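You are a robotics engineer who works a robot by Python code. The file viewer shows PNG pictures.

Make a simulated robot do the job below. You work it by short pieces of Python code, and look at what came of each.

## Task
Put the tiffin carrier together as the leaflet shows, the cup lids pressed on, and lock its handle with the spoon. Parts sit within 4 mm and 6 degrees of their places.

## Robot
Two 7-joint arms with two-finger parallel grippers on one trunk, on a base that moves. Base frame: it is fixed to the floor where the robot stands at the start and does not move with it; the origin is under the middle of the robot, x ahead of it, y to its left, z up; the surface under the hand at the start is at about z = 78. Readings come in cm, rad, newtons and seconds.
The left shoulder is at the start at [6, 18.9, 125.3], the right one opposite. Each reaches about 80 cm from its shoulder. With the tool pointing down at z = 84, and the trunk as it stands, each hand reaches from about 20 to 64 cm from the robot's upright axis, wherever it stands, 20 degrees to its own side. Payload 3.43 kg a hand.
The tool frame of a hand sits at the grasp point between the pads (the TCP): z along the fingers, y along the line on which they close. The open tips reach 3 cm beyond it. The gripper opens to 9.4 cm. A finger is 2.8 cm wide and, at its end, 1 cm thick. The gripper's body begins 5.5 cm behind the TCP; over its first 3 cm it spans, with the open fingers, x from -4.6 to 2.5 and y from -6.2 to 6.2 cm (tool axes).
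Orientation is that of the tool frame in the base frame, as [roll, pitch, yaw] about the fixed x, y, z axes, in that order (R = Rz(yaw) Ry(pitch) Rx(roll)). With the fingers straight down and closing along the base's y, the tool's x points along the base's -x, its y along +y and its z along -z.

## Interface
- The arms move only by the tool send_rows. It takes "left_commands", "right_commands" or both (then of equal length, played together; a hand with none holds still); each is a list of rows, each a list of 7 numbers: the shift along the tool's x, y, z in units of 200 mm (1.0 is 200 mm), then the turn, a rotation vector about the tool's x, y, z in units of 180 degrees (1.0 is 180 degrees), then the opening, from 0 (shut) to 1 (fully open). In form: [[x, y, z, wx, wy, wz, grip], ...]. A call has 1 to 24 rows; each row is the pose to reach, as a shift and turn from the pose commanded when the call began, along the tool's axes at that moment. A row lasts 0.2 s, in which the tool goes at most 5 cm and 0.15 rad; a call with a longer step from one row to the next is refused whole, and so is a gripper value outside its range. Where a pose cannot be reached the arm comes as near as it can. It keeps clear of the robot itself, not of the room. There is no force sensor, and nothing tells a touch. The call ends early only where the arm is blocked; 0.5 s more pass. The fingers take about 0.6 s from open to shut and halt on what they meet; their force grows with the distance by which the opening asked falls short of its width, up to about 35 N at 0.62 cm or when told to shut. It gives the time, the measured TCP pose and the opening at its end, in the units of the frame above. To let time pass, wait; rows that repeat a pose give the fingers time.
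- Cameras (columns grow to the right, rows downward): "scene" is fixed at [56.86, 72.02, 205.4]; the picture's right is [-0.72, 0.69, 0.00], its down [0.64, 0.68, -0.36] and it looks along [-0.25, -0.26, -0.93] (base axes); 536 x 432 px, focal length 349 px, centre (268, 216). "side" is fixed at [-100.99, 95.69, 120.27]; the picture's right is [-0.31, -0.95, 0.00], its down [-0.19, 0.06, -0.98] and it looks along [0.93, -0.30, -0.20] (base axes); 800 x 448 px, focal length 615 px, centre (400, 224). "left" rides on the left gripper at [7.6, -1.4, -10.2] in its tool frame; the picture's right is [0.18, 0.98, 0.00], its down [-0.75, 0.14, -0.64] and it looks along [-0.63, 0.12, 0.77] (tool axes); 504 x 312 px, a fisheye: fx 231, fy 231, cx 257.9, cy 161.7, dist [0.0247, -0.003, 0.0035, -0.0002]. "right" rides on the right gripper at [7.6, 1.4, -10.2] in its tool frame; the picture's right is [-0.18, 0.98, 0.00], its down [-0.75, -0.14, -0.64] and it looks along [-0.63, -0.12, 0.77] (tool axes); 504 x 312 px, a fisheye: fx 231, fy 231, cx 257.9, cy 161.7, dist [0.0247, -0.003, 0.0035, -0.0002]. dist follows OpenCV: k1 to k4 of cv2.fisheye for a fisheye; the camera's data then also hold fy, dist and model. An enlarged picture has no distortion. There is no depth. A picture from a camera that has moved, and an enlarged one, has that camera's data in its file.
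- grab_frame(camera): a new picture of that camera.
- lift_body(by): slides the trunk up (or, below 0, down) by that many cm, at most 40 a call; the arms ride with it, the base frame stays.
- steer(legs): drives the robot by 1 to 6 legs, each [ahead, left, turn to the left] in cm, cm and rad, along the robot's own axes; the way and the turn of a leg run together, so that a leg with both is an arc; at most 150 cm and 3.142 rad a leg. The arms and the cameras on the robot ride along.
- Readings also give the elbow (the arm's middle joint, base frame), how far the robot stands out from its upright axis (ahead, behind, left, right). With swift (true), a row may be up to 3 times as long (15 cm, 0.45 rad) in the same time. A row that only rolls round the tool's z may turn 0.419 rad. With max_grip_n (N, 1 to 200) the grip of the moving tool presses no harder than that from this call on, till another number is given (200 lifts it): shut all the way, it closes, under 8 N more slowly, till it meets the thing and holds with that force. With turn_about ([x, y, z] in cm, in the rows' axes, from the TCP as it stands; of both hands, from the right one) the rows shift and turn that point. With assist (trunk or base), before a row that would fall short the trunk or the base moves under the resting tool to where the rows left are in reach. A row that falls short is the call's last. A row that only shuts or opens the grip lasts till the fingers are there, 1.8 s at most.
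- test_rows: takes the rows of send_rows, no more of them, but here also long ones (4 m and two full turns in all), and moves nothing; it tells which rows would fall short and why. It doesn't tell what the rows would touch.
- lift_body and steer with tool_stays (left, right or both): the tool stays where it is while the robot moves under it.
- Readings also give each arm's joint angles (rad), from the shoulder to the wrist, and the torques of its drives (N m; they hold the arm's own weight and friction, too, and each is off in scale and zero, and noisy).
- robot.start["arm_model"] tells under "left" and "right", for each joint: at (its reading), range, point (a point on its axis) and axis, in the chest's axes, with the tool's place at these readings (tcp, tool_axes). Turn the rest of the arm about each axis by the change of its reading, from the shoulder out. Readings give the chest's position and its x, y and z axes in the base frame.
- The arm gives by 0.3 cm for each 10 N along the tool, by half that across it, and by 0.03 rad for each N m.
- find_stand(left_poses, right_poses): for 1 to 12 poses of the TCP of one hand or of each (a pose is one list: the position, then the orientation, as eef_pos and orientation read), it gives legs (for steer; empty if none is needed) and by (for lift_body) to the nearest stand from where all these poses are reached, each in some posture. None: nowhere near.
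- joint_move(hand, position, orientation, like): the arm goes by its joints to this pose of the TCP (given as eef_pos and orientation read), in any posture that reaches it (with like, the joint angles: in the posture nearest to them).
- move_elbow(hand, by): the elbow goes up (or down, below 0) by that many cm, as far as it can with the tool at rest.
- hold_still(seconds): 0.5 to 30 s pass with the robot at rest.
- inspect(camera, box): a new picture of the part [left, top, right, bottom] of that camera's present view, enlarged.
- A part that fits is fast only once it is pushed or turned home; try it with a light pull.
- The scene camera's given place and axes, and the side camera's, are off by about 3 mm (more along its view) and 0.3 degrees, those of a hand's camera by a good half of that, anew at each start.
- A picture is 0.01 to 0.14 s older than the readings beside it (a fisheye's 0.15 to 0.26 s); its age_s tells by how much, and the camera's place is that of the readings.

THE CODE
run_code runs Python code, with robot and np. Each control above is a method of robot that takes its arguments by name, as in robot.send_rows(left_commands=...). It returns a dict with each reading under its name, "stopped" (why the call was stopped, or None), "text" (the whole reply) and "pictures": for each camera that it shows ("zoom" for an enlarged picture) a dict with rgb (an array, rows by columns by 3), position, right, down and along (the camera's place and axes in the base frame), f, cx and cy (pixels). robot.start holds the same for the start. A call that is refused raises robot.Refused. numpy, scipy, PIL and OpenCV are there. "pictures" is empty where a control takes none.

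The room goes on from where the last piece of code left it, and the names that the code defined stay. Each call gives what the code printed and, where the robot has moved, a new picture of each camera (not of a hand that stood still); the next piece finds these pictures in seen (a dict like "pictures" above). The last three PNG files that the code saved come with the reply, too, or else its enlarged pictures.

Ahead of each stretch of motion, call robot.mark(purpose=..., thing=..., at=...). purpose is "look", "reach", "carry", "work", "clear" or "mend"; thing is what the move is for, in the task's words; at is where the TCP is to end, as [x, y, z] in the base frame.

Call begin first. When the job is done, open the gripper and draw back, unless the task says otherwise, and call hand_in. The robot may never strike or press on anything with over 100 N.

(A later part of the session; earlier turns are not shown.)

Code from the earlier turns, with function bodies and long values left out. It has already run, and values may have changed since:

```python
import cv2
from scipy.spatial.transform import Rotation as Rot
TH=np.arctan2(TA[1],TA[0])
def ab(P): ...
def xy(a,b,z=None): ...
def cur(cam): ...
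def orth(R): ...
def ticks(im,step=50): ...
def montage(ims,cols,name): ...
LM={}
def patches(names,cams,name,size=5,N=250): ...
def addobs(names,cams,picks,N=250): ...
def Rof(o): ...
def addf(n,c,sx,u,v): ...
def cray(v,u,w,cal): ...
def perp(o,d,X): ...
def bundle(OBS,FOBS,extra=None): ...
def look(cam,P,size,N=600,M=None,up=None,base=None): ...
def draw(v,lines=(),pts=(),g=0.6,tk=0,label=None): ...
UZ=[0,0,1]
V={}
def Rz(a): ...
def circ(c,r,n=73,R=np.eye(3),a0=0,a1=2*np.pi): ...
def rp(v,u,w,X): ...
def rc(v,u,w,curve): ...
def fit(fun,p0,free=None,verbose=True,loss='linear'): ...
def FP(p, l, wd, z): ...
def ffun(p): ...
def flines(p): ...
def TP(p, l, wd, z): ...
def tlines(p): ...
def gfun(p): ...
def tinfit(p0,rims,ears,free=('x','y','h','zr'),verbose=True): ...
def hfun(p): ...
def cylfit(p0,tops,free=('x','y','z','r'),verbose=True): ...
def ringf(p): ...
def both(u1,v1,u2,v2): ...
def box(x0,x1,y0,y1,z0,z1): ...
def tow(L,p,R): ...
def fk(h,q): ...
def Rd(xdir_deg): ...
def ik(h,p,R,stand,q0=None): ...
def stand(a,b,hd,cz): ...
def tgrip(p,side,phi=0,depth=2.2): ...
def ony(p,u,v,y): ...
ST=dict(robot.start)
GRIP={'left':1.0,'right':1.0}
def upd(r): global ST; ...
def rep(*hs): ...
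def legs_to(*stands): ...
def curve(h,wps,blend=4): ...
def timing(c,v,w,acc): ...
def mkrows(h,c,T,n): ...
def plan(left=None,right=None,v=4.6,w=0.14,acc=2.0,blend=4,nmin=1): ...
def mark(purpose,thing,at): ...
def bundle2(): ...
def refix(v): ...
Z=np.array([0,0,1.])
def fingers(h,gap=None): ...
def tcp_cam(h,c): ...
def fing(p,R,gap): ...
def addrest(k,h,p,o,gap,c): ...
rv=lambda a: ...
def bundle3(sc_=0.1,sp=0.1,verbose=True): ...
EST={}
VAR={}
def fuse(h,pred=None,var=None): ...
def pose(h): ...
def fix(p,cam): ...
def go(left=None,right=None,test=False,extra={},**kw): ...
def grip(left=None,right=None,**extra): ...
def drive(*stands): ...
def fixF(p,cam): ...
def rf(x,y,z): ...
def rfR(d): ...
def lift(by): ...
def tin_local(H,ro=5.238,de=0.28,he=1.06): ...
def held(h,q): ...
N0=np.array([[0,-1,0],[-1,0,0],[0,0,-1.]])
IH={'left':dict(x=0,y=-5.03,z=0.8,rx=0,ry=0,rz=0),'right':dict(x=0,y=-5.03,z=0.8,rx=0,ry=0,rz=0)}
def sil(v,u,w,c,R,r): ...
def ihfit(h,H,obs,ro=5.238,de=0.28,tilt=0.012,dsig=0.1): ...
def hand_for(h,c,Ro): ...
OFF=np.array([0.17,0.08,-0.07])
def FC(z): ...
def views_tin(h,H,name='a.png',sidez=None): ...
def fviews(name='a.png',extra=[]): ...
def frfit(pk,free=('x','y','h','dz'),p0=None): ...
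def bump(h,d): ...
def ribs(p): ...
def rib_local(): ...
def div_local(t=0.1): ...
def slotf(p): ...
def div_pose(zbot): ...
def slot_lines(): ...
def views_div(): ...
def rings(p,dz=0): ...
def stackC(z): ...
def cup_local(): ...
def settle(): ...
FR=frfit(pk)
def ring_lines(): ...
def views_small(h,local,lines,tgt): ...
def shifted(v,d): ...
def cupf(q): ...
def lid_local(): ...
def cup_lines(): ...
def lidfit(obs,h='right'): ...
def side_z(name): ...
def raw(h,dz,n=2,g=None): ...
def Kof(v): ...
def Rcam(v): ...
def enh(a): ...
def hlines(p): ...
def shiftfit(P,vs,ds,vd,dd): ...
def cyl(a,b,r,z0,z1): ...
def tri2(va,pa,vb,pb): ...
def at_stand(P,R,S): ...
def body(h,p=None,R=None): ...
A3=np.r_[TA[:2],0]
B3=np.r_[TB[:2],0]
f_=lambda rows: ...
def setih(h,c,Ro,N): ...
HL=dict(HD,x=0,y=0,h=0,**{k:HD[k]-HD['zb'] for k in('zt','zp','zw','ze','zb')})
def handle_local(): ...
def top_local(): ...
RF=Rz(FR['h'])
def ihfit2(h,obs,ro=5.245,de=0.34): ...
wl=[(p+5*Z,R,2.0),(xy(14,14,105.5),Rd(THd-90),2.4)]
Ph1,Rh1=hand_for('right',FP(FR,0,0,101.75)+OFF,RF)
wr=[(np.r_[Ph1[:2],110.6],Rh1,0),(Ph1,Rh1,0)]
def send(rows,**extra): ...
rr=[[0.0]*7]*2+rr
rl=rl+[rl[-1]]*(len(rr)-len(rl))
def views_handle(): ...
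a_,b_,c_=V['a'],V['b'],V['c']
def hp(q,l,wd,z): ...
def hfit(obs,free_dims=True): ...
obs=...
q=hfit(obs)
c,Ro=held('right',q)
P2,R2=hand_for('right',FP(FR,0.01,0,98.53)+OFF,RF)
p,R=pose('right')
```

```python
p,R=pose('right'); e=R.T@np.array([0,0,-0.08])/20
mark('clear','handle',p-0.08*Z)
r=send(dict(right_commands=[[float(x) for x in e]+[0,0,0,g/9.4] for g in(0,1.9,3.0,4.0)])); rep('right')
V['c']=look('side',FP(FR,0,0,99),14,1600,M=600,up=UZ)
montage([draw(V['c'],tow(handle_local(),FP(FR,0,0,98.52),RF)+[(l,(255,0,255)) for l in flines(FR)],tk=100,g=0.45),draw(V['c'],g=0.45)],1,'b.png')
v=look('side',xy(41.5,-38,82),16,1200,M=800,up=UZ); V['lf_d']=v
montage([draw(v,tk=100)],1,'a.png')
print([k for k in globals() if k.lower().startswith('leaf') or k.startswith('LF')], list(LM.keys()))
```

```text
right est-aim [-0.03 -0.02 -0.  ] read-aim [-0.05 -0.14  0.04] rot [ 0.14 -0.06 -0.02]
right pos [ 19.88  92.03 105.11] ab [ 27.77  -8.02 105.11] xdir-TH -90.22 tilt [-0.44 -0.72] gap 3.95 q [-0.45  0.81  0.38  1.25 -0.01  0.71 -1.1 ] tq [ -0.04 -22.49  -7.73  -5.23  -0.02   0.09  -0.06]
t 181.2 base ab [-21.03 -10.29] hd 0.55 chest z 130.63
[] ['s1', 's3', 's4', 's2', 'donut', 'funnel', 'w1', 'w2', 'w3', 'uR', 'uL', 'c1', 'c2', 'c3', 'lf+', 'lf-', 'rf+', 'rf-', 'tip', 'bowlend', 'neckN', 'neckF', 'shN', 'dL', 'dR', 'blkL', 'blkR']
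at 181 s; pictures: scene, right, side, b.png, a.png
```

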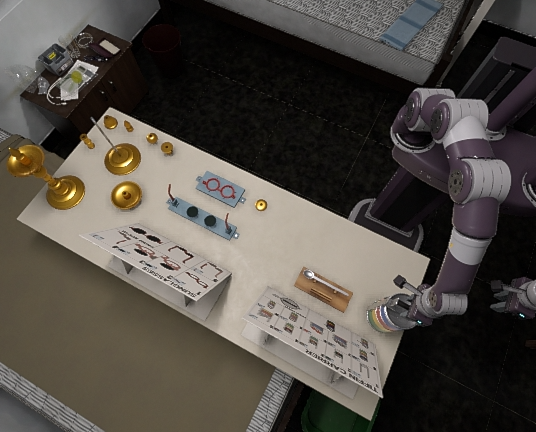

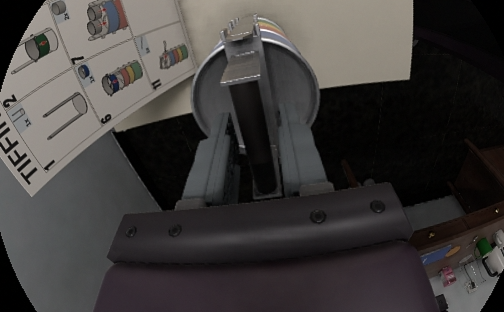

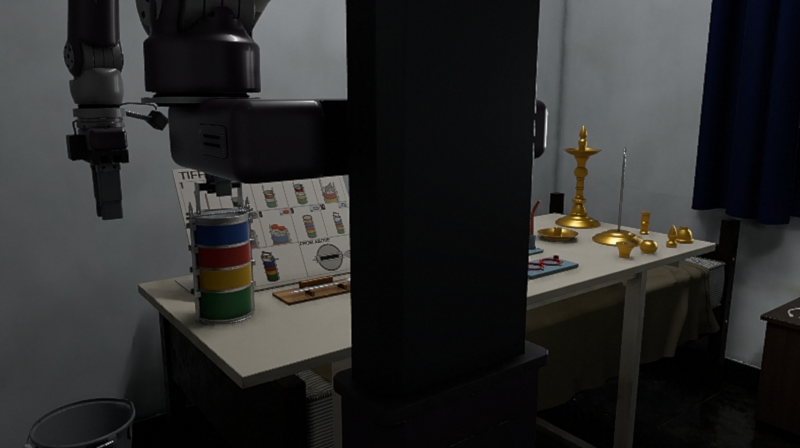

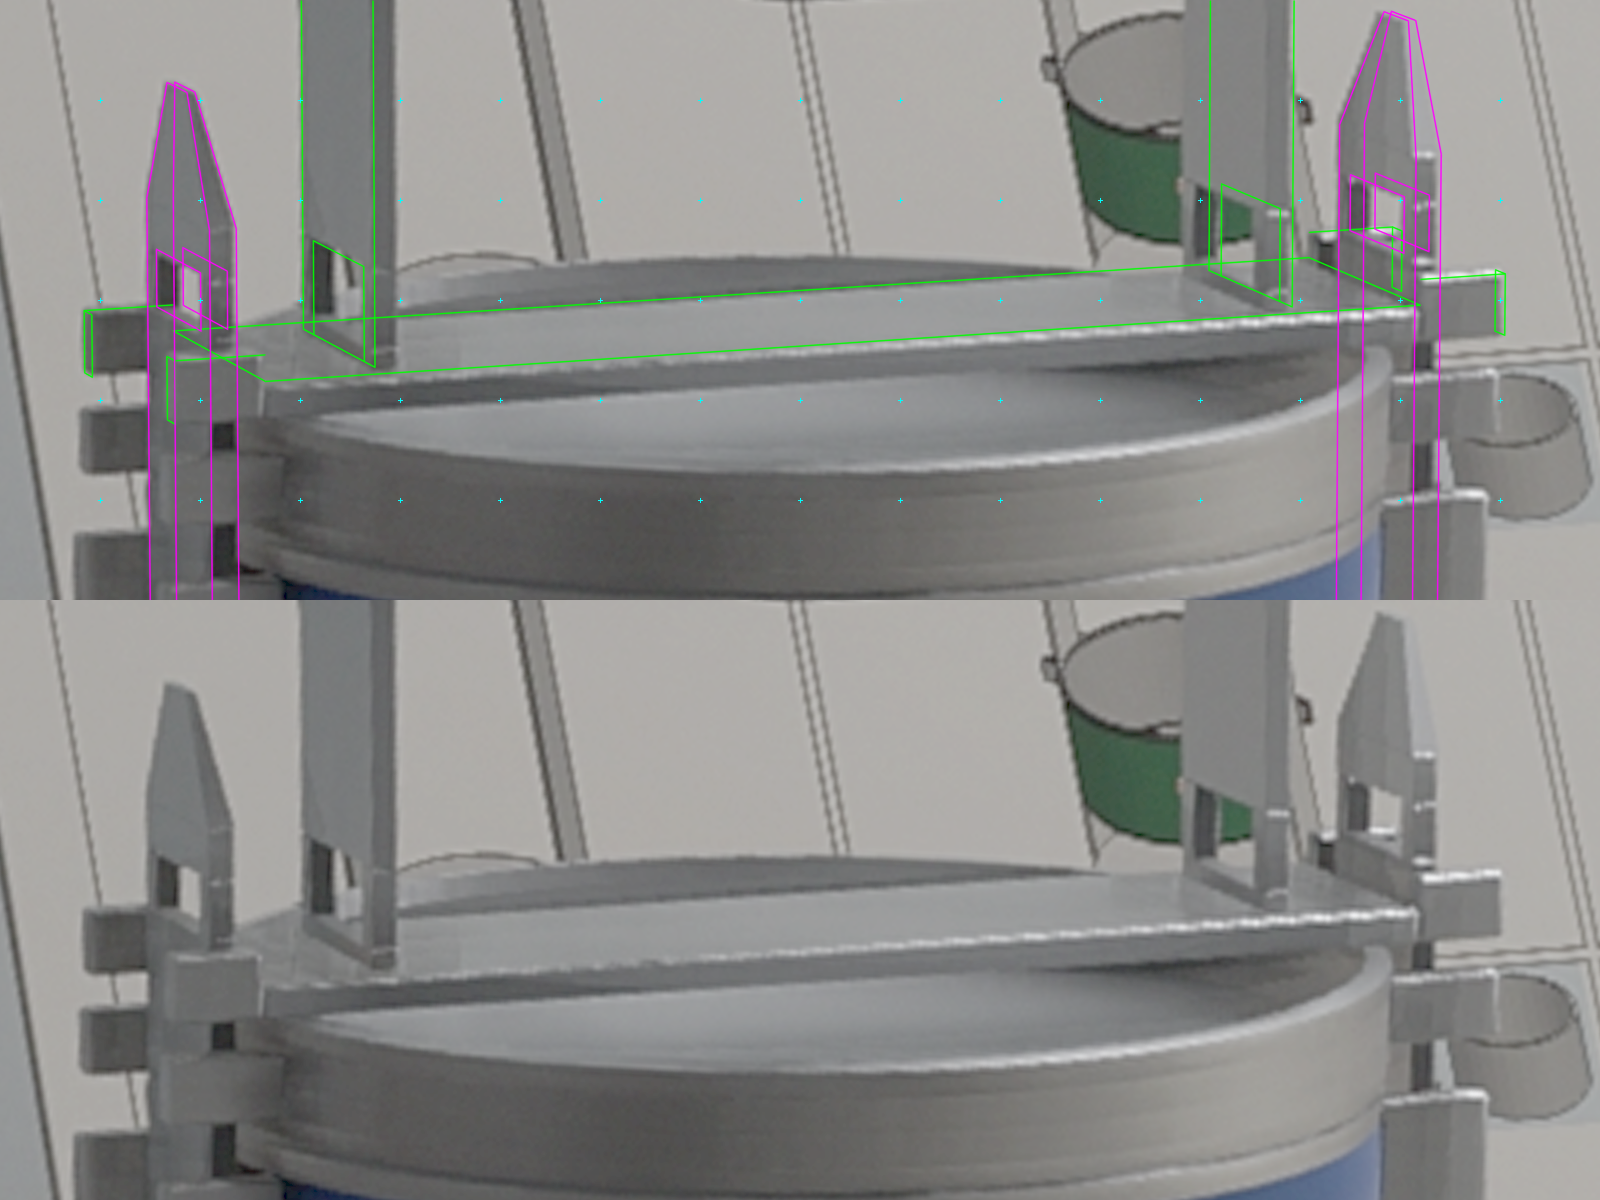

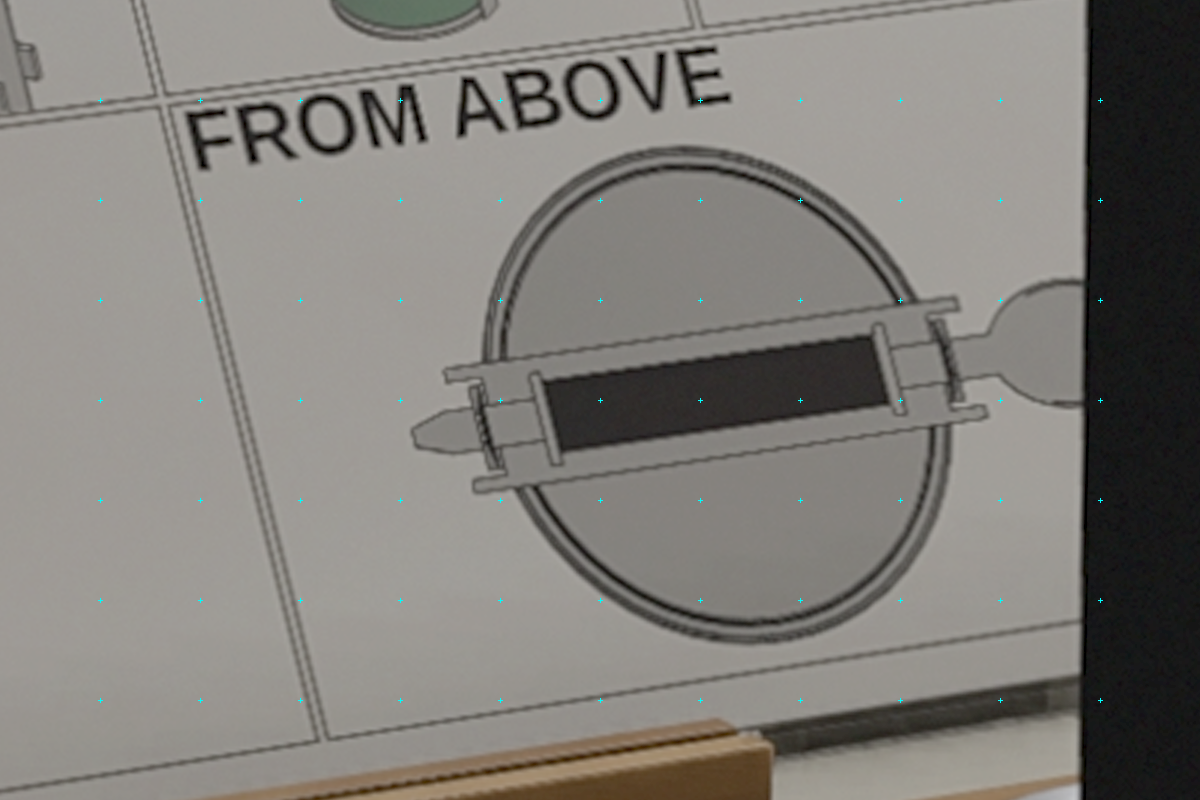

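```python
def spR(q): return Rz(q['h'])@Rot.from_rotvec([q['pi'],0,0]).as_matrix()
def sp_local(q=None):
    q=q or SP; t=np.linspace(0,2*np.pi,121)
    ell=np.stack([q['eb']*np.cos(t),q['ea']*np.sin(t),q['zb']+0*t],1)
    n=q['ea']*np.sqrt(1-(q['hw']/q['eb'])**2)
    top=np.array([[q['hw'],n,0],[q['hw'],q['Ls'],0],[q['tw'],q['Lt'],0],[-q['tw'],q['Lt'],0],[-q['hw'],q['Ls'],0],[-q['hw'],n,0]])
    return [ell,top,top-[0,0,q['th']]]
def seg(a,b,n=30): return np.linspace(a,b,n)
def spres(q,c,R,obs):
    ell,top,bot=tow(sp_local(q),c,R); r=[]
    for kind,v,u,w in obs:
        if kind=='ell': r.append(rc(v,u,w,ell))
        elif kind[0]=='e': a=top if kind[1]=='t' else bot; r.append(rc(v,u,w,seg(a[0],a[1]) if kind[2]=='+' else seg(a[5],a[4])))
        else: a=top if kind[0]=='t' else bot; r.append(rp(v,u,w,a[int(kind[1])]))
    return r
s1,s2,s3,d1,d2,d3=[V[k] for k in('st_s','sb_s','sp_s','st_d','sb_d','sp_d')]
obs=[('t3',s1,581,288),('t2',s1,581,322),('t4',s1,503,260),('t1',s1,503,347),('et-',s1,10,242),('et+',s1,10,329),
('ell',s2,150,295),('ell',s2,355,157),('ell',s2,355,434),('ell',s2,215,192),('ell',s2,215,397),('ell',s2,500,203),('ell',s2,500,388),('t5',s2,549,255),('t0',s2,549,343),('et-',s2,790,258),('et+',s2,790,346),
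('et-',s3,700,213),('et+',s3,700,284),
('t2',d1,196,308),('t3',d1,215,317),('b3',d1,215,340),('et-',d1,780,241),('et-',d1,400,300),('eb-',d1,400,325),('et+',d1,400,269),('eb-',d1,300,338),
('ell',d2,651,259),('ell',d2,500,225),('ell',d2,400,330),('ell',d2,550,311),('ell',d2,300,249),('et-',d2,200,336),('et-',d2,20,367),('eb-',d2,200,358),('et+',d2,100,318)]
p0=dict(x=28.2,y=63.7,z=80.17,h=TH,pi=0,Lt=15.85,Ls=15.05,hw=0.44,tw=0.17,th=0.2,ea=2.0,eb=1.4,zb=0.03)
SP=fit(lambda q:spres(q,np.array([q['x'],q['y'],q['z']]),spR(q),obs),p0); print(np.degrees([SP['h']-TH,SP['pi']]),ab([SP['x'],SP['y'],SP['z']]))
cS=np.array([SP['x'],SP['y'],SP['z']]); L=tow(sp_local(),cS,spR(SP))
montage([draw(V[k],L) for k in('sb_s','sb_d','st_s','st_d')],2,'b.png')
```

```text
{'x': 28.226, 'y': 63.794, 'z': 80.262, 'h': 0.31, 'pi': -0.002, 'Lt': 15.788, 'Ls': 15.016, 'hw': 0.443, 'tw': 0.172, 'th': 0.21, 'ea': 2.027, 'eb': 1.415, 'zb': -0.019} rms 0.021 max 0.088
[-0.58 -0.12] [ 26.8  -37.45  80.26]
at 181 s; pictures: b.png
```

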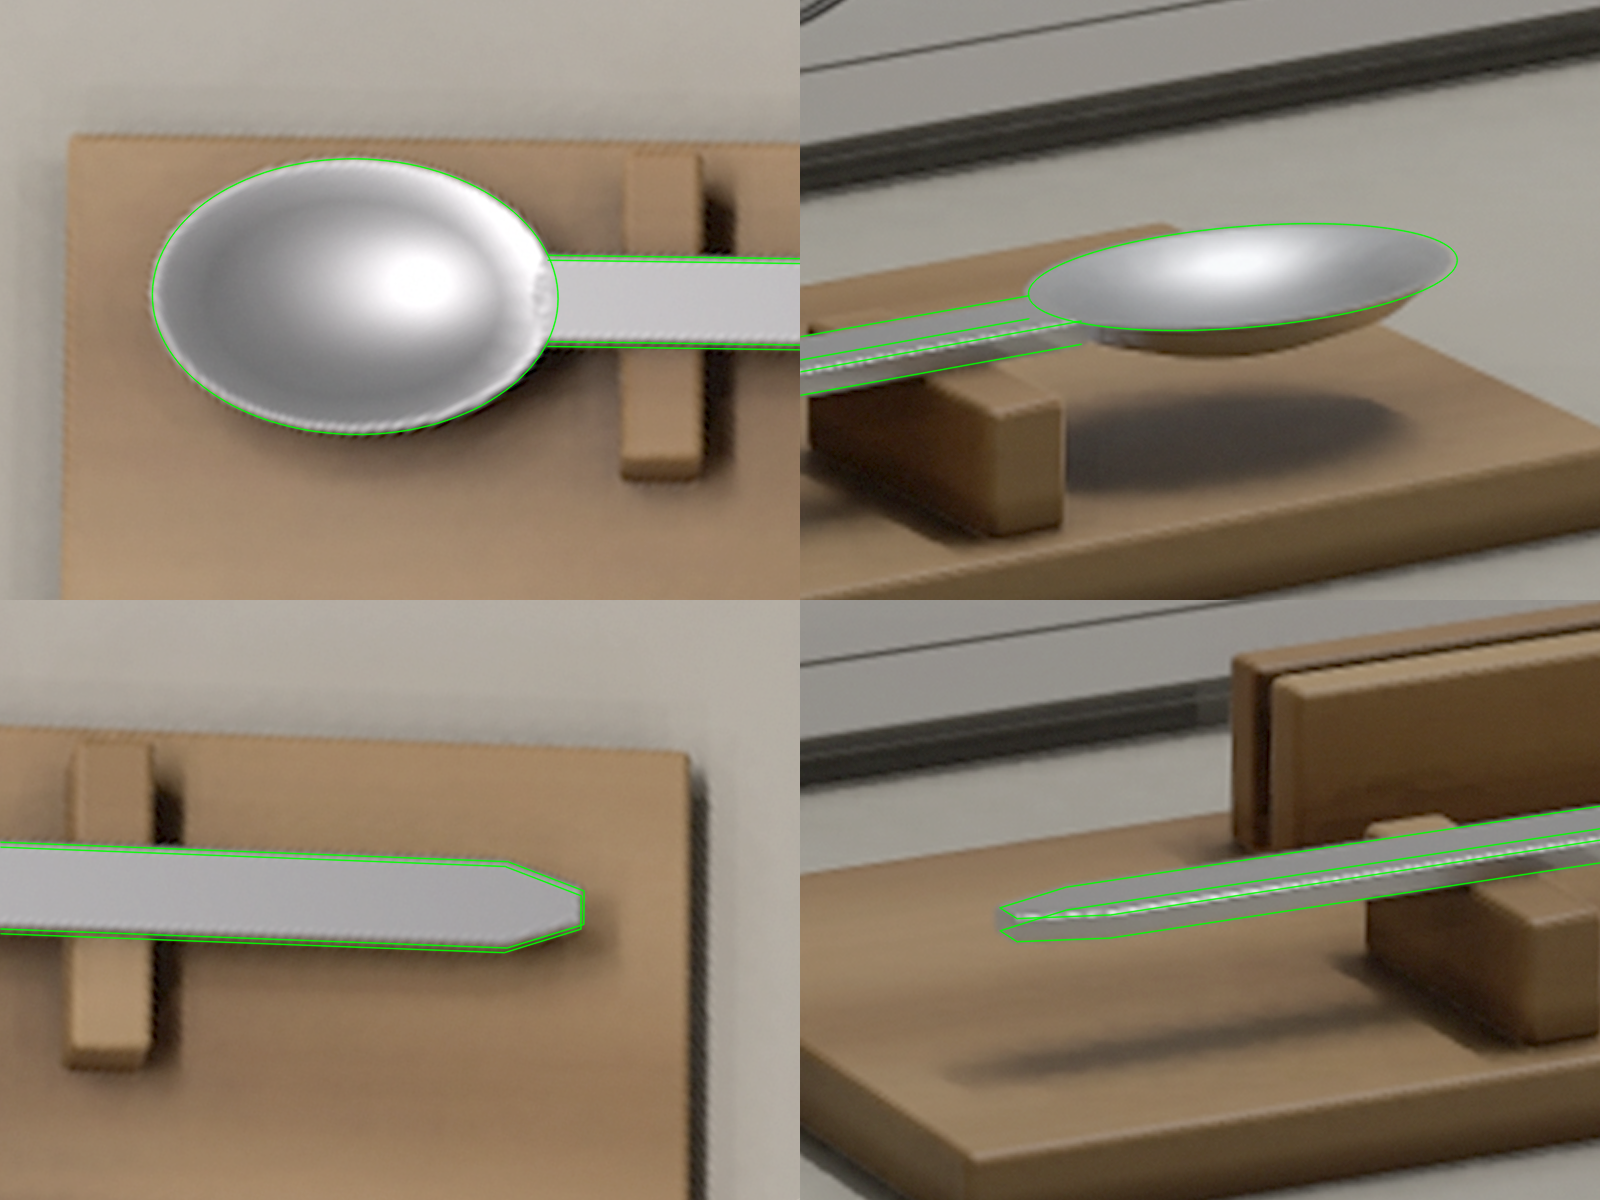

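```python
RS=Rd(np.degrees(SP['h'])-90); GS=cS+OFF+2.15*Z
p,R=pose('right')
wr=[(p+3.8*Z-1.0*B3,R,4.0),(xy(27.4,-22,107),RS,4.2),(GS+8*Z,RS,4.2),(GS+1.6*Z,RS,4.2)]
rows=go(right=wr,test=True,blend=4,acc=1.3)
print(np.array([ab(p+R@np.array(x[:3])*20) for x in rows['right_commands']]).round(1))
v=look('scene',cS,16,800); g=2.1
montage([draw(v,tow(box(-1.39,1.39,g,g+1,0,3)+box(-1.39,1.39,-g-1,-g,0,3),GS-OFF,RS)+tow(sp_local(),cS,spR(SP)))],1,'a.png')
```

```text
rows 14
every row is in reach
[[ 27.8  -8.2 105.7]
 [ 27.8  -8.6 107.4]
 [ 27.7 -11.  108.6]
 [ 27.6 -15.  108. ]
 [ 27.5 -19.3 107.3]
 [ 27.4 -23.2 105.4]
 [ 27.3 -26.3 102.3]
 [ 27.2 -29.3  99.1]
 [ 27.1 -32.3  95.9]
 [ 27.  -35.2  92.7]
 [ 27.  -37.2  89.2]
 [ 27.  -37.4  86.3]
 [ 27.  -37.4  84.5]
 [ 27.  -37.4  83.9]]
at 181 s; pictures: scene, side, a.png
```

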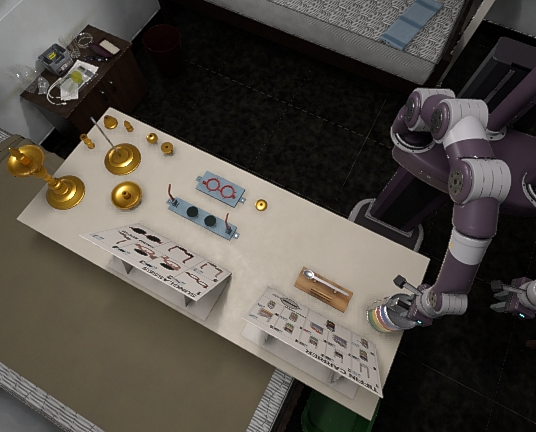

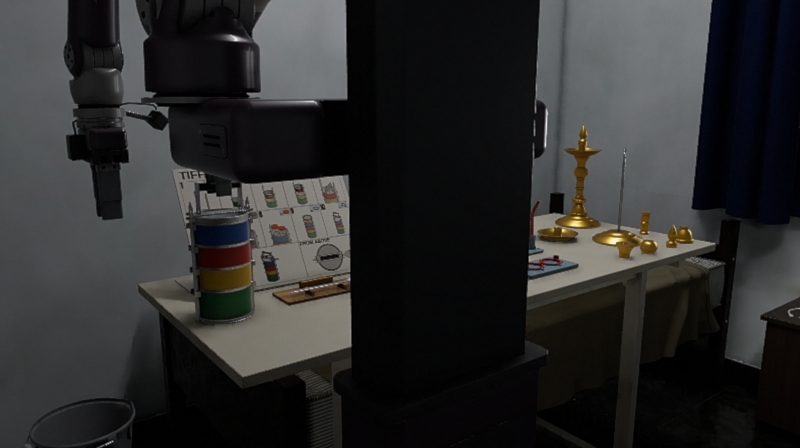

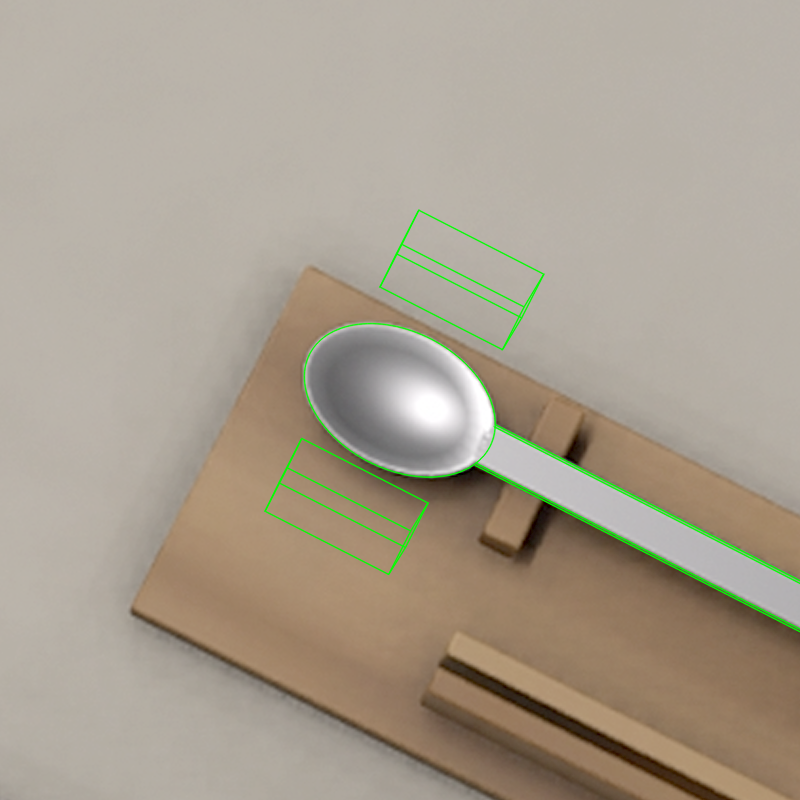

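```python
mark('reach','spoon',GS+1.6*Z)
r=go(right=wr,blend=4,acc=1.3); settle(); fuse('right',EST['right'][0],VAR['right']); rep('right')
L=tow(sp_local(),cS+OFF,spR(SP))
V['a']=look('right',cS+OFF+1.5*B3,11,800); V['b']=look('scene',cS+Z,12,800)
montage([draw(V['a'],L+fingers('right'),tk=100),draw(V['b'],[l-OFF for l in L+fingers('right')],tk=100)],2,'a.png')
v=look('right',xy(41.5,-39,81.5),16,1000); V['lf_h']=v; montage([draw(v,tk=100)],1,'b.png')
```

```text
right rows 14 est-aim [ 0.02  0.04 -0.04] read-aim [ 0.08  0.05 -0.05] rot [-0.    0.01 -0.12]
right pos [28.42 63.92 83.89] ab [ 27.02 -37.39  83.89] xdir-TH -90.70 tilt [-0.01  0.  ] gap 4.19 q [ 0.21  1.28  0.49  1.03  0.    0.35 -1.76] tq [  0.01 -21.91  -6.17  -3.74  -0.02   0.09  -0.05]
t 185.6 base ab [-21.03 -10.29] hd 0.55 chest z 130.61
at 186 s; pictures: scene, right, side, a.png, b.png
```

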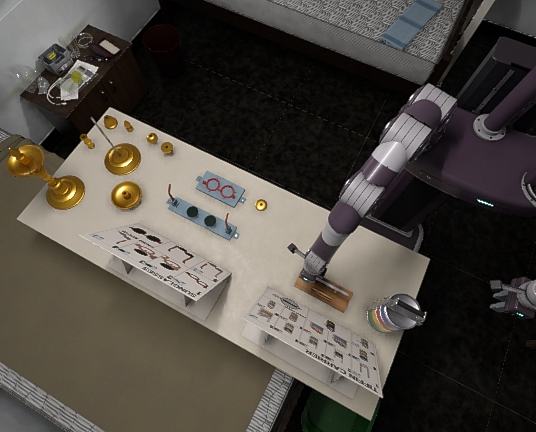

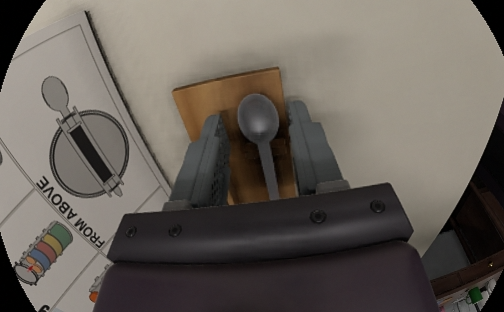

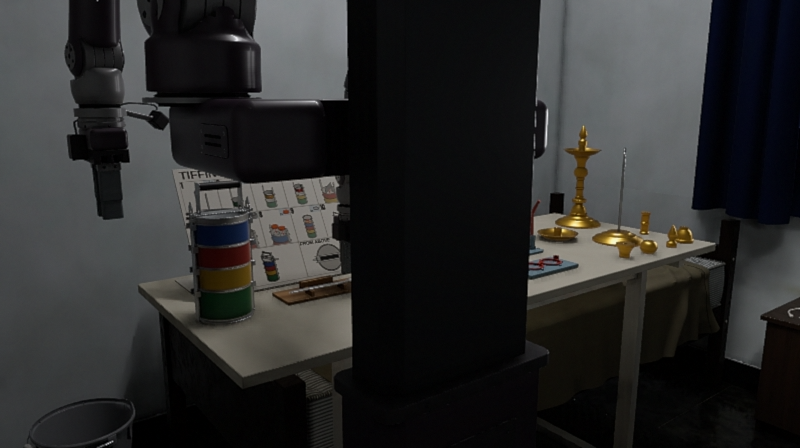

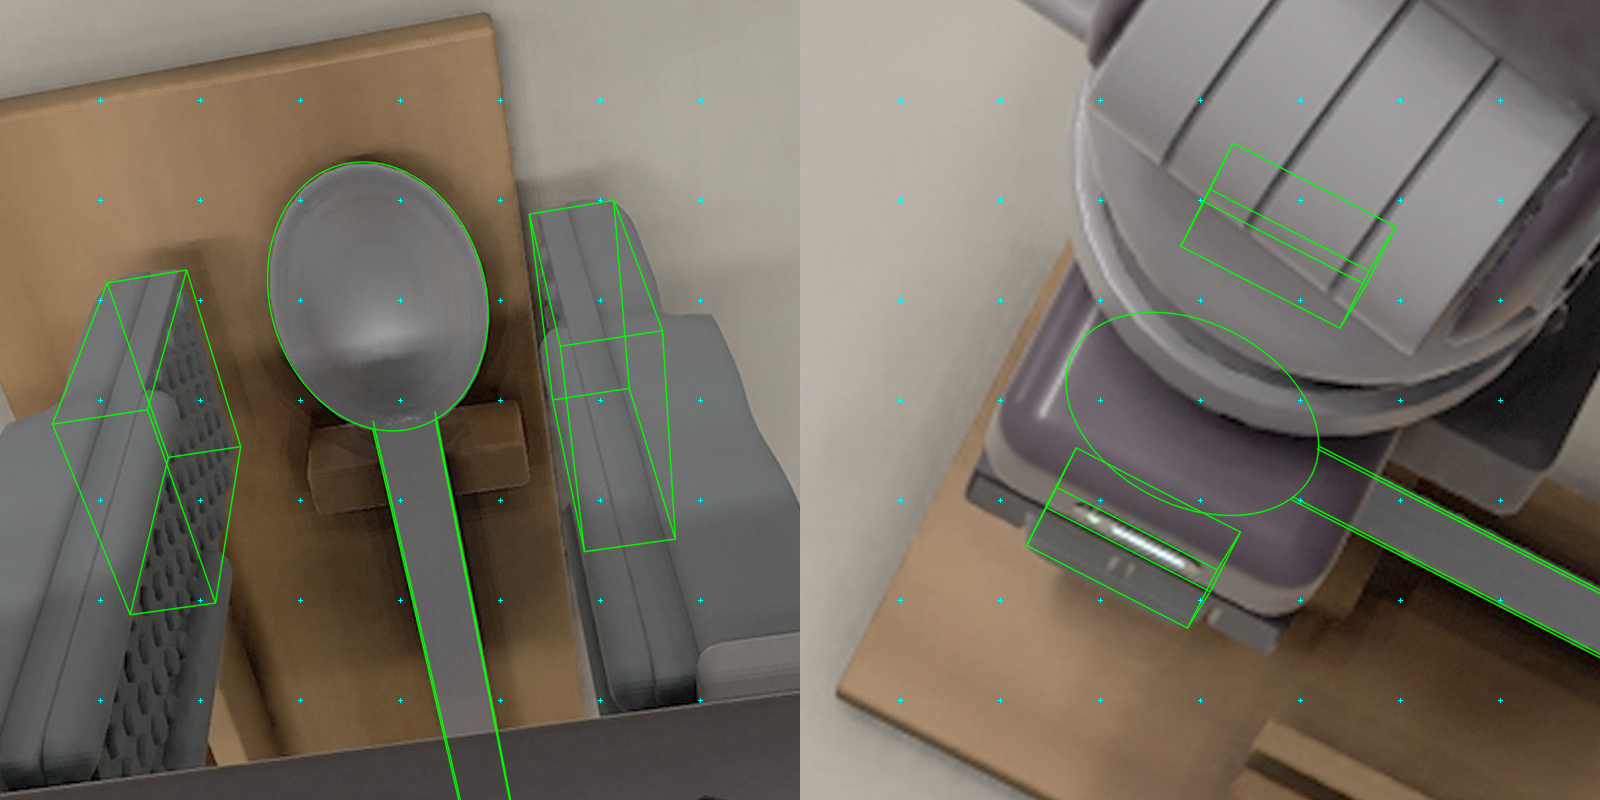

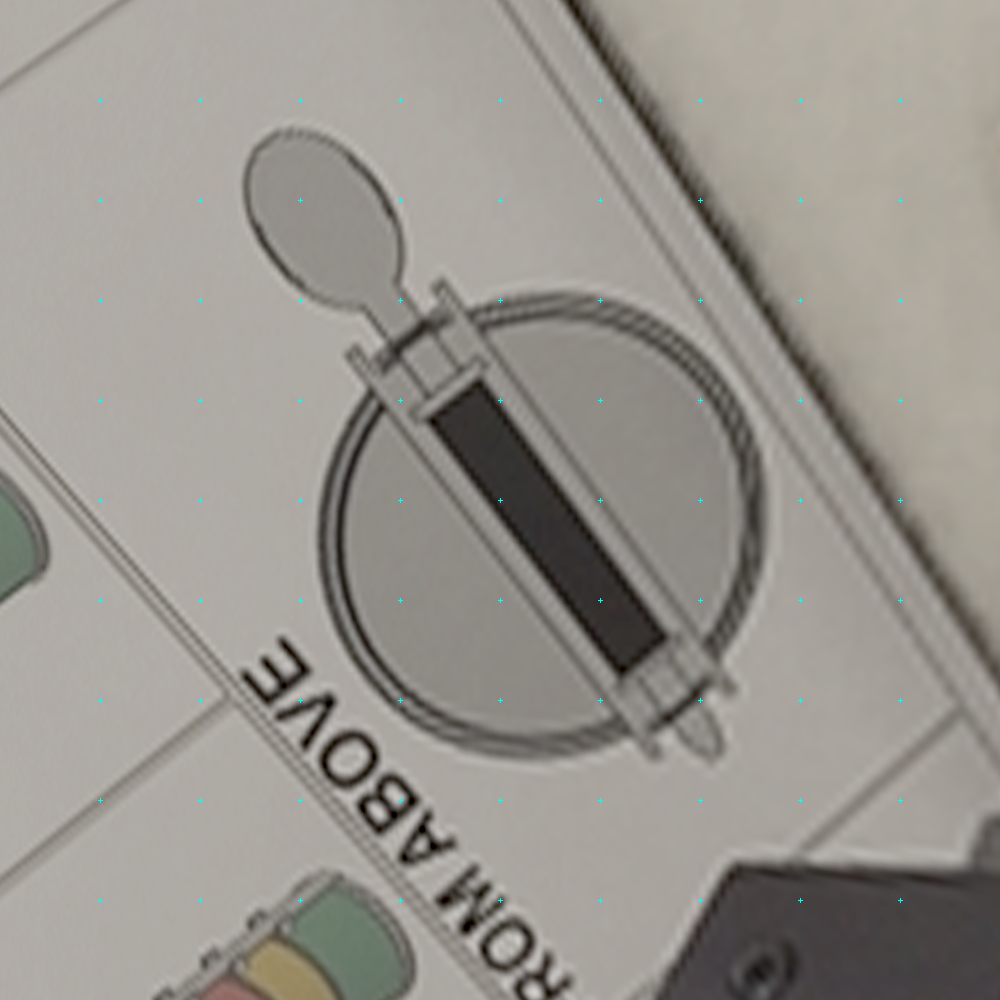

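```python
dst=np.float32([[-6.15,-1.2],[-6.15,1.2],[6.15,-1.2],[6.15,1.2]])
for src,pts in(([(440,282),(349,353),(733,693),(657,757)],[(718,758),(399,288),(364,308),(272,137)]),([(987,412),(957,303),(473,486),(445,374)],[(413,438),(1001,375),(988,333)])):
    Hm=cv2.getPerspectiveTransform(np.float32(src),dst); print(cv2.perspectiveTransform(np.float32([pts]),Hm)[0].round(2))
dr=pose('right')[0]-tcp_cam('right',cur('right'))[0]; print(dr)
GS2=GS+dr*[1,1,0.5]
mark('reach','spoon',GS2)
r=go(right=[(GS2,RS,3.8)],v=0.8,acc=0.6); rep('right')
V['a']=look('right',cS+OFF+1.5*B3,11,800); V['b']=look('side',xy(26.8,-30,80.5),14,800,up=UZ)
montage([draw(V['a'],L+fingers('right'),tk=100),draw(V['b'],[l-OFF for l in L+fingers('right')],tk=100)],2,'a.png')
pc,Rc=tcp_cam('right',cur('right')); print('bowl in tool',Rc.T@(cS+OFF-pc),pose('right')[1].T@(cS+OFF-pose('right')[0]))
```

```text
[[  7.3    0.03]
 [ -6.58  -0.43]
 [ -6.69   0.4 ]
 [-10.44  -0.16]]
[[ 7.23 -0.03]
 [-6.72 -0.46]
 [-6.69  0.47]]
[ 0.05 -0.02  0.01]
right rows 4 est-aim [-0.02 -0.05  0.02] read-aim [-0.09 -0.2   0.  ] rot [ 0.02  0.1  -0.05]
right pos [28.42 63.8  82.37] ab [ 26.98 -37.5   82.37] xdir-TH -90.64 tilt [-0.1   0.02] gap 3.86 q [ 0.21  1.33  0.48  0.98  0.    0.35 -1.76] tq [ -0.05 -22.19  -5.83  -3.62   0.03   0.04  -0.07]
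t 186.8 base ab [-21.03 -10.29] hd 0.55 chest z 130.61
bowl in tool [-0.06 -0.01  2.28] [-0.07 -0.    2.18]
at 187 s; pictures: scene, right, side, a.png
```

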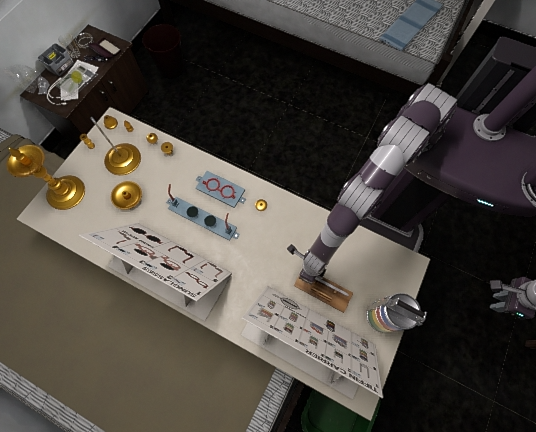

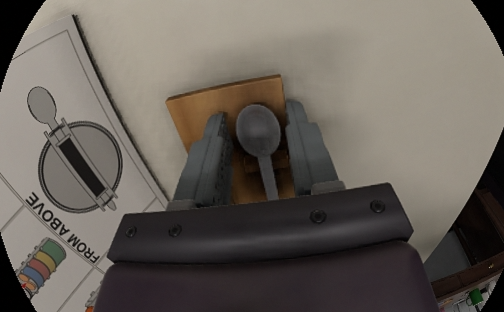

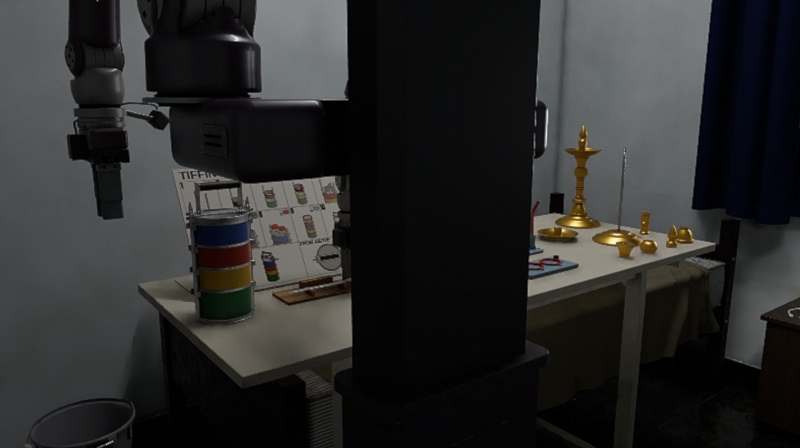

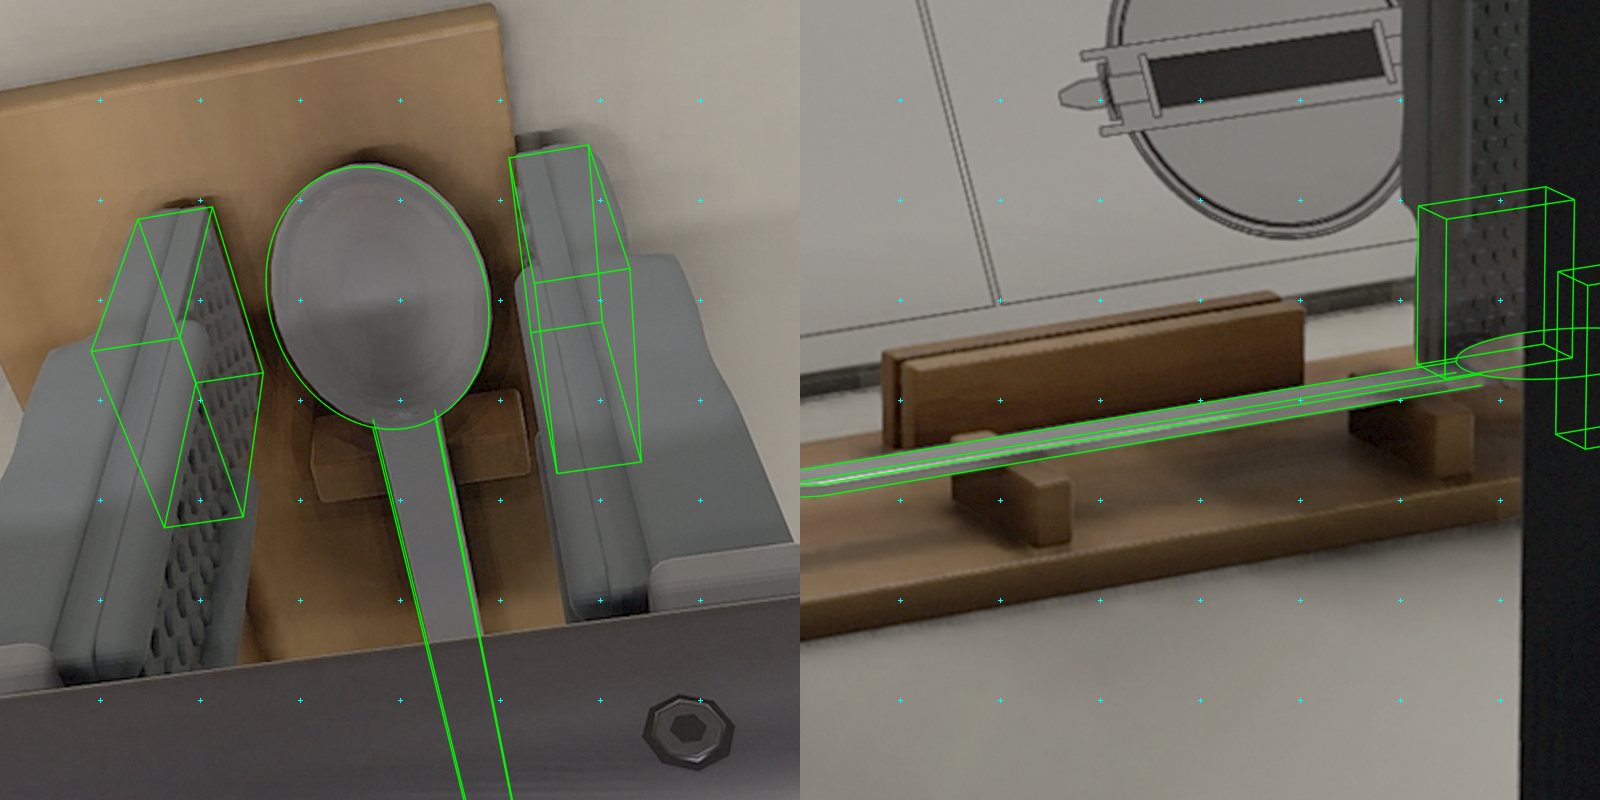

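```python
mark('reach','spoon: grasp by the bowl',GS2)
r=send(dict(right_commands=[[0,0.03/20,0,0,0,0,g/9.4] for g in(3.2,2.7,0)])); rep('right')
V['a']=look('right',cS+OFF+1.5*B3,11,800); V['b']=look('side',xy(26.8,-29,80.5),16,1600,M=500,up=UZ); V['c']=look('scene',xy(26.8,-27,80.5),14,800)
montage([draw(V['a'],L+fingers('right'),tk=100),draw(V['c'],[l-OFF for l in L],tk=100)],2,'a.png'); montage([draw(V['b'],[l-OFF for l in L+fingers('right')],tk=100)],1,'b.png')
```

```text
right est-aim [-0.02 -0.03  0.02] read-aim [-0.03 -0.06  0.1 ] rot [ 0.29 -0.16 -0.03]
right pos [28.37 63.77 82.39] ab [ 26.92 -37.52  82.39] xdir-TH -90.67 tilt [0.07 0.3 ] gap 2.57 q [ 0.21  1.33  0.48  0.98  0.02  0.34 -1.78] tq [  0.09 -22.38  -5.85  -3.6    0.06   0.04  -0.05]
t 188.2 base ab [-21.03 -10.29] hd 0.55 chest z 130.61
at 188 s; pictures: scene, right, side, a.png, b.png
```

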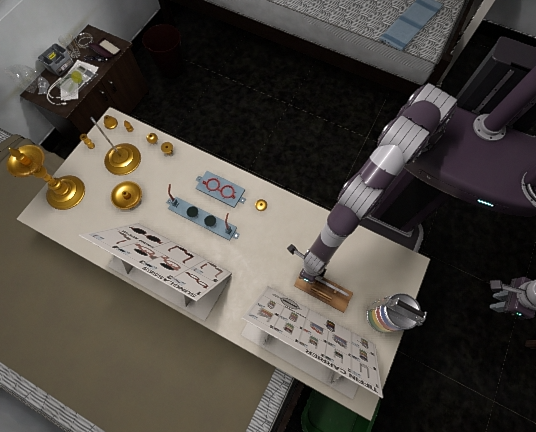

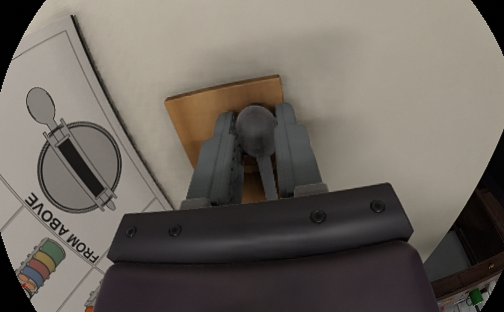

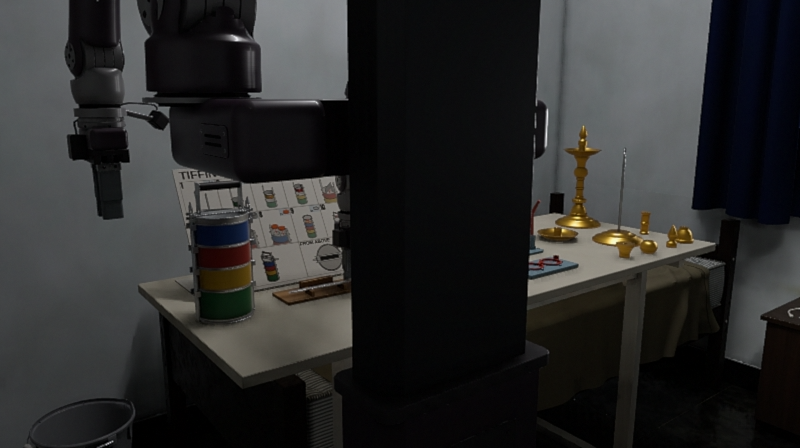

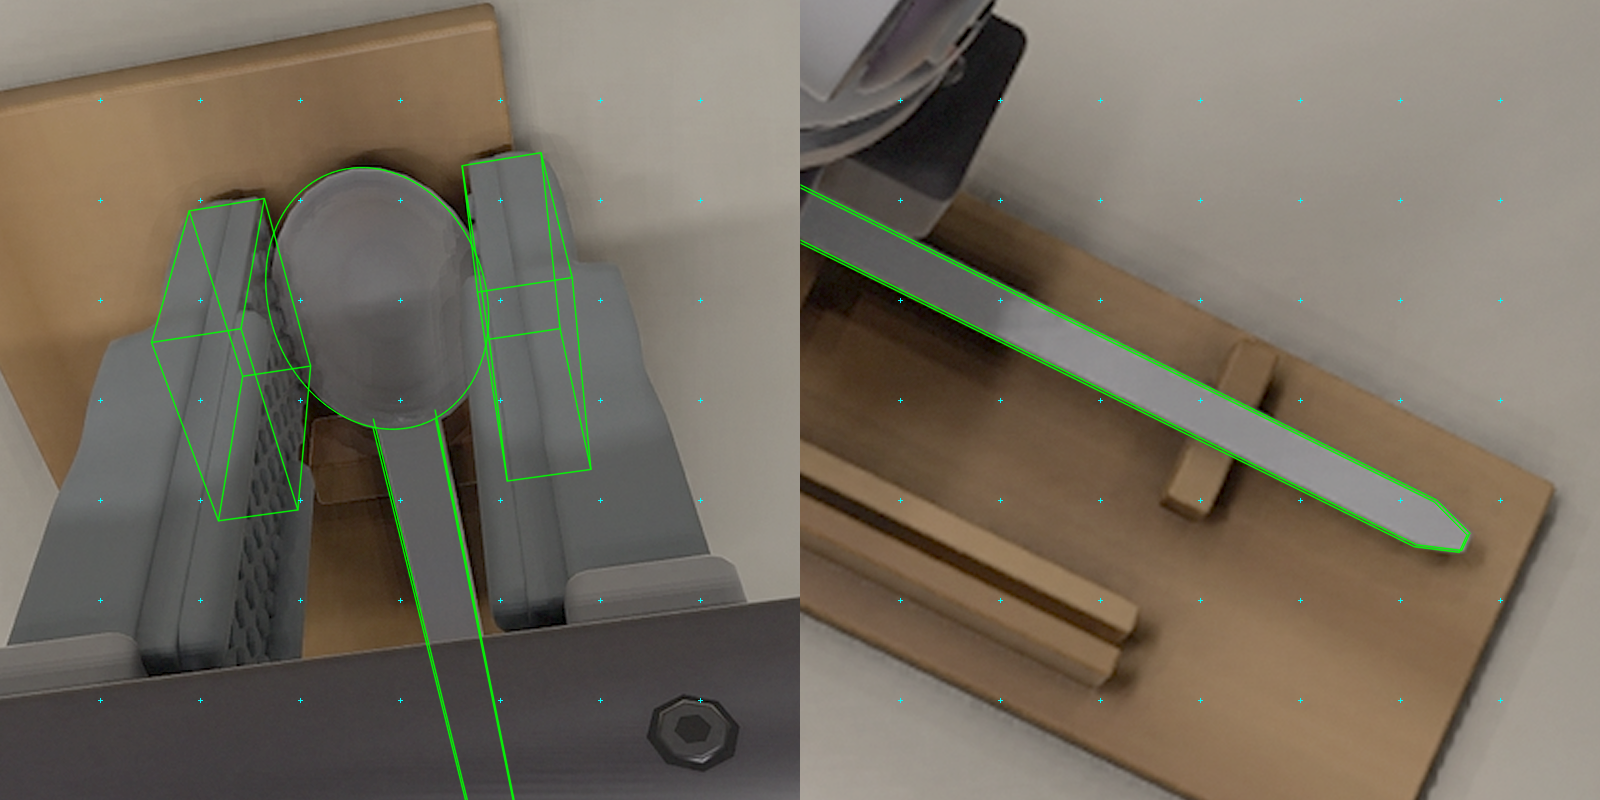

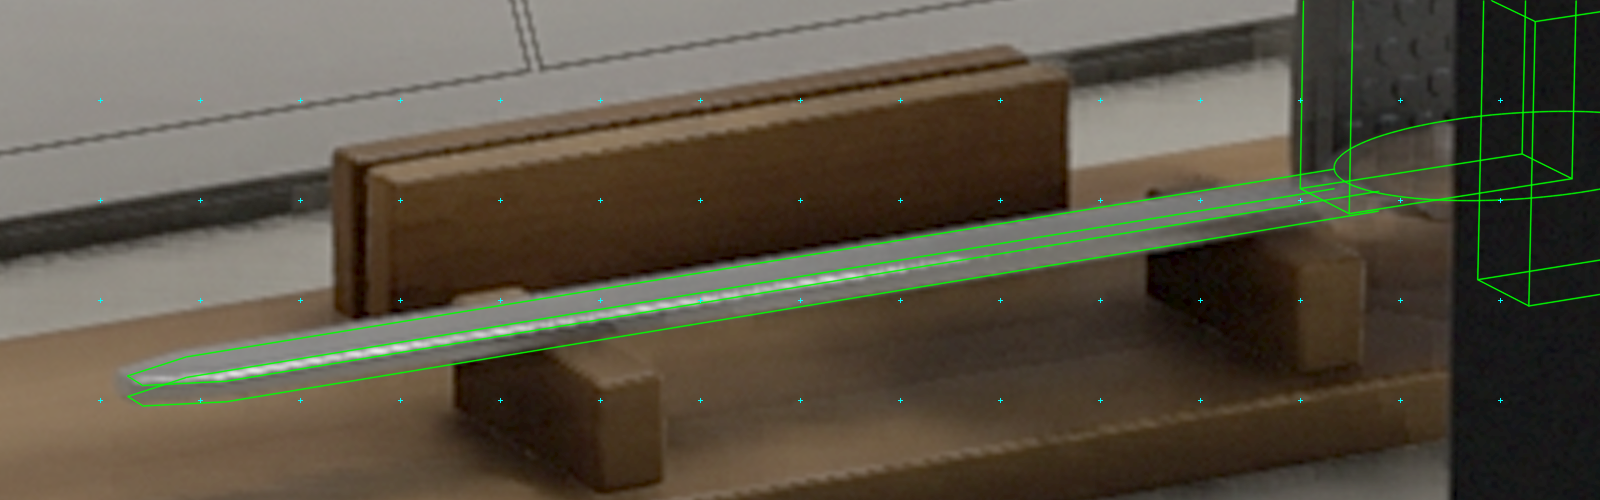

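```python
setih('right',cS+OFF,spR(SP),N0)
BOX=[215,95,315,205]
ref_in=robot.inspect(camera='right',box=BOX)['pictures']['zoom']['rgb']; print(ref_in.shape)
ZS=99.535
def spoon_pose(ltip,dw=0,dz=0): return hand_for('right',FP(FR,ltip-SP['Lt'],dw,ZS+dz)+OFF,RF)
P1,R1_=spoon_pose(-7.6); P0,_=spoon_pose(-10.0); p,R=pose('right')
wr=[(p+6*Z,R,0),(P0,R1_,0),(P1,R1_,0)]
rows=go(right=wr,test=True,v=3.0,acc=0.8,blend=2.0)
mark('carry','spoon',P1)
r=go(right=wr,v=3.0,acc=0.8,blend=2.0); settle(); fuse('right',EST['right'][0],VAR['right']); rep('right')
def views_spoon(zoom=True):
    c,Ro=held('right',IH['right']); M=(255,0,255); L=tow(sp_local(),c-OFF,Ro); tip=c-OFF+Ro@[0,SP['Lt'],0]
    F=[(l,M) for l in flines(FR)]
    V['d']=look('side',(tip+c-OFF)/2+0.2*B3,19,1800,M=450,up=UZ); V['s']=look('scene',(tip+c-OFF)/2+0.5*B3,21,1800,M=450,up=A3)
    montage([draw(V['d'],L+F,tk=100,g=0.45),draw(V['s'],L+F,tk=100,g=0.5)],1,'a.png')
    V['dz']=look('side',tip,4.5,800,M=500,up=UZ); V['sz']=look('scene',tip,6,800,M=500,up=A3)
    montage([draw(V['dz'],tk=100,g=0.45),draw(V['sz'],tk=100,g=0.5),draw(V['dz'],L+F,g=0.45),draw(V['sz'],L+F,g=0.5)],2,'b.png')
    print('tip (wd,l,z)',RF.T@(tip-FP(FR,0,0,0)),'turn',np.degrees(Rot.from_matrix(RF.T@Ro).as_rotvec()))
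views_spoon()
now=robot.inspect(camera='right',box=BOX)['pictures']['zoom']['rgb']
montage([np.clip(255*(ref_in/255.)**0.6,0,255).astype('uint8'),np.clip(255*(now/255.)**0.6,0,255).astype('uint8')],2,'c.png')
```

```text
right [-0.08 -0.05  2.2 ] [-0.15  0.39 -0.09]
(504, 504, 3)
rows 12
every row is in reach
right rows 12 est-aim [ 0.04 -0.01 -0.03] read-aim [ 0.14 -0.03 -0.12] rot [-0.29  0.2   0.33]
right pos [ 27.32  69.77 101.61] ab [ 27.82 -31.49 101.61] xdir-TH -89.62 tilt [-0.17  0.13] gap 2.57 q [ 0.07  0.72  0.52  1.4   0.01  0.5  -1.65] tq [  0.05 -20.54  -7.31  -4.69  -0.02   0.09  -0.07]
t 191.6 base ab [-21.03 -10.29] hd 0.55 chest z 130.61
tip (wd,l,z) [-0.06 -7.63 99.43] turn [-0.22  0.27  0.34]
at 192 s; pictures: scene, right, side, a.png, b.png, c.png
```

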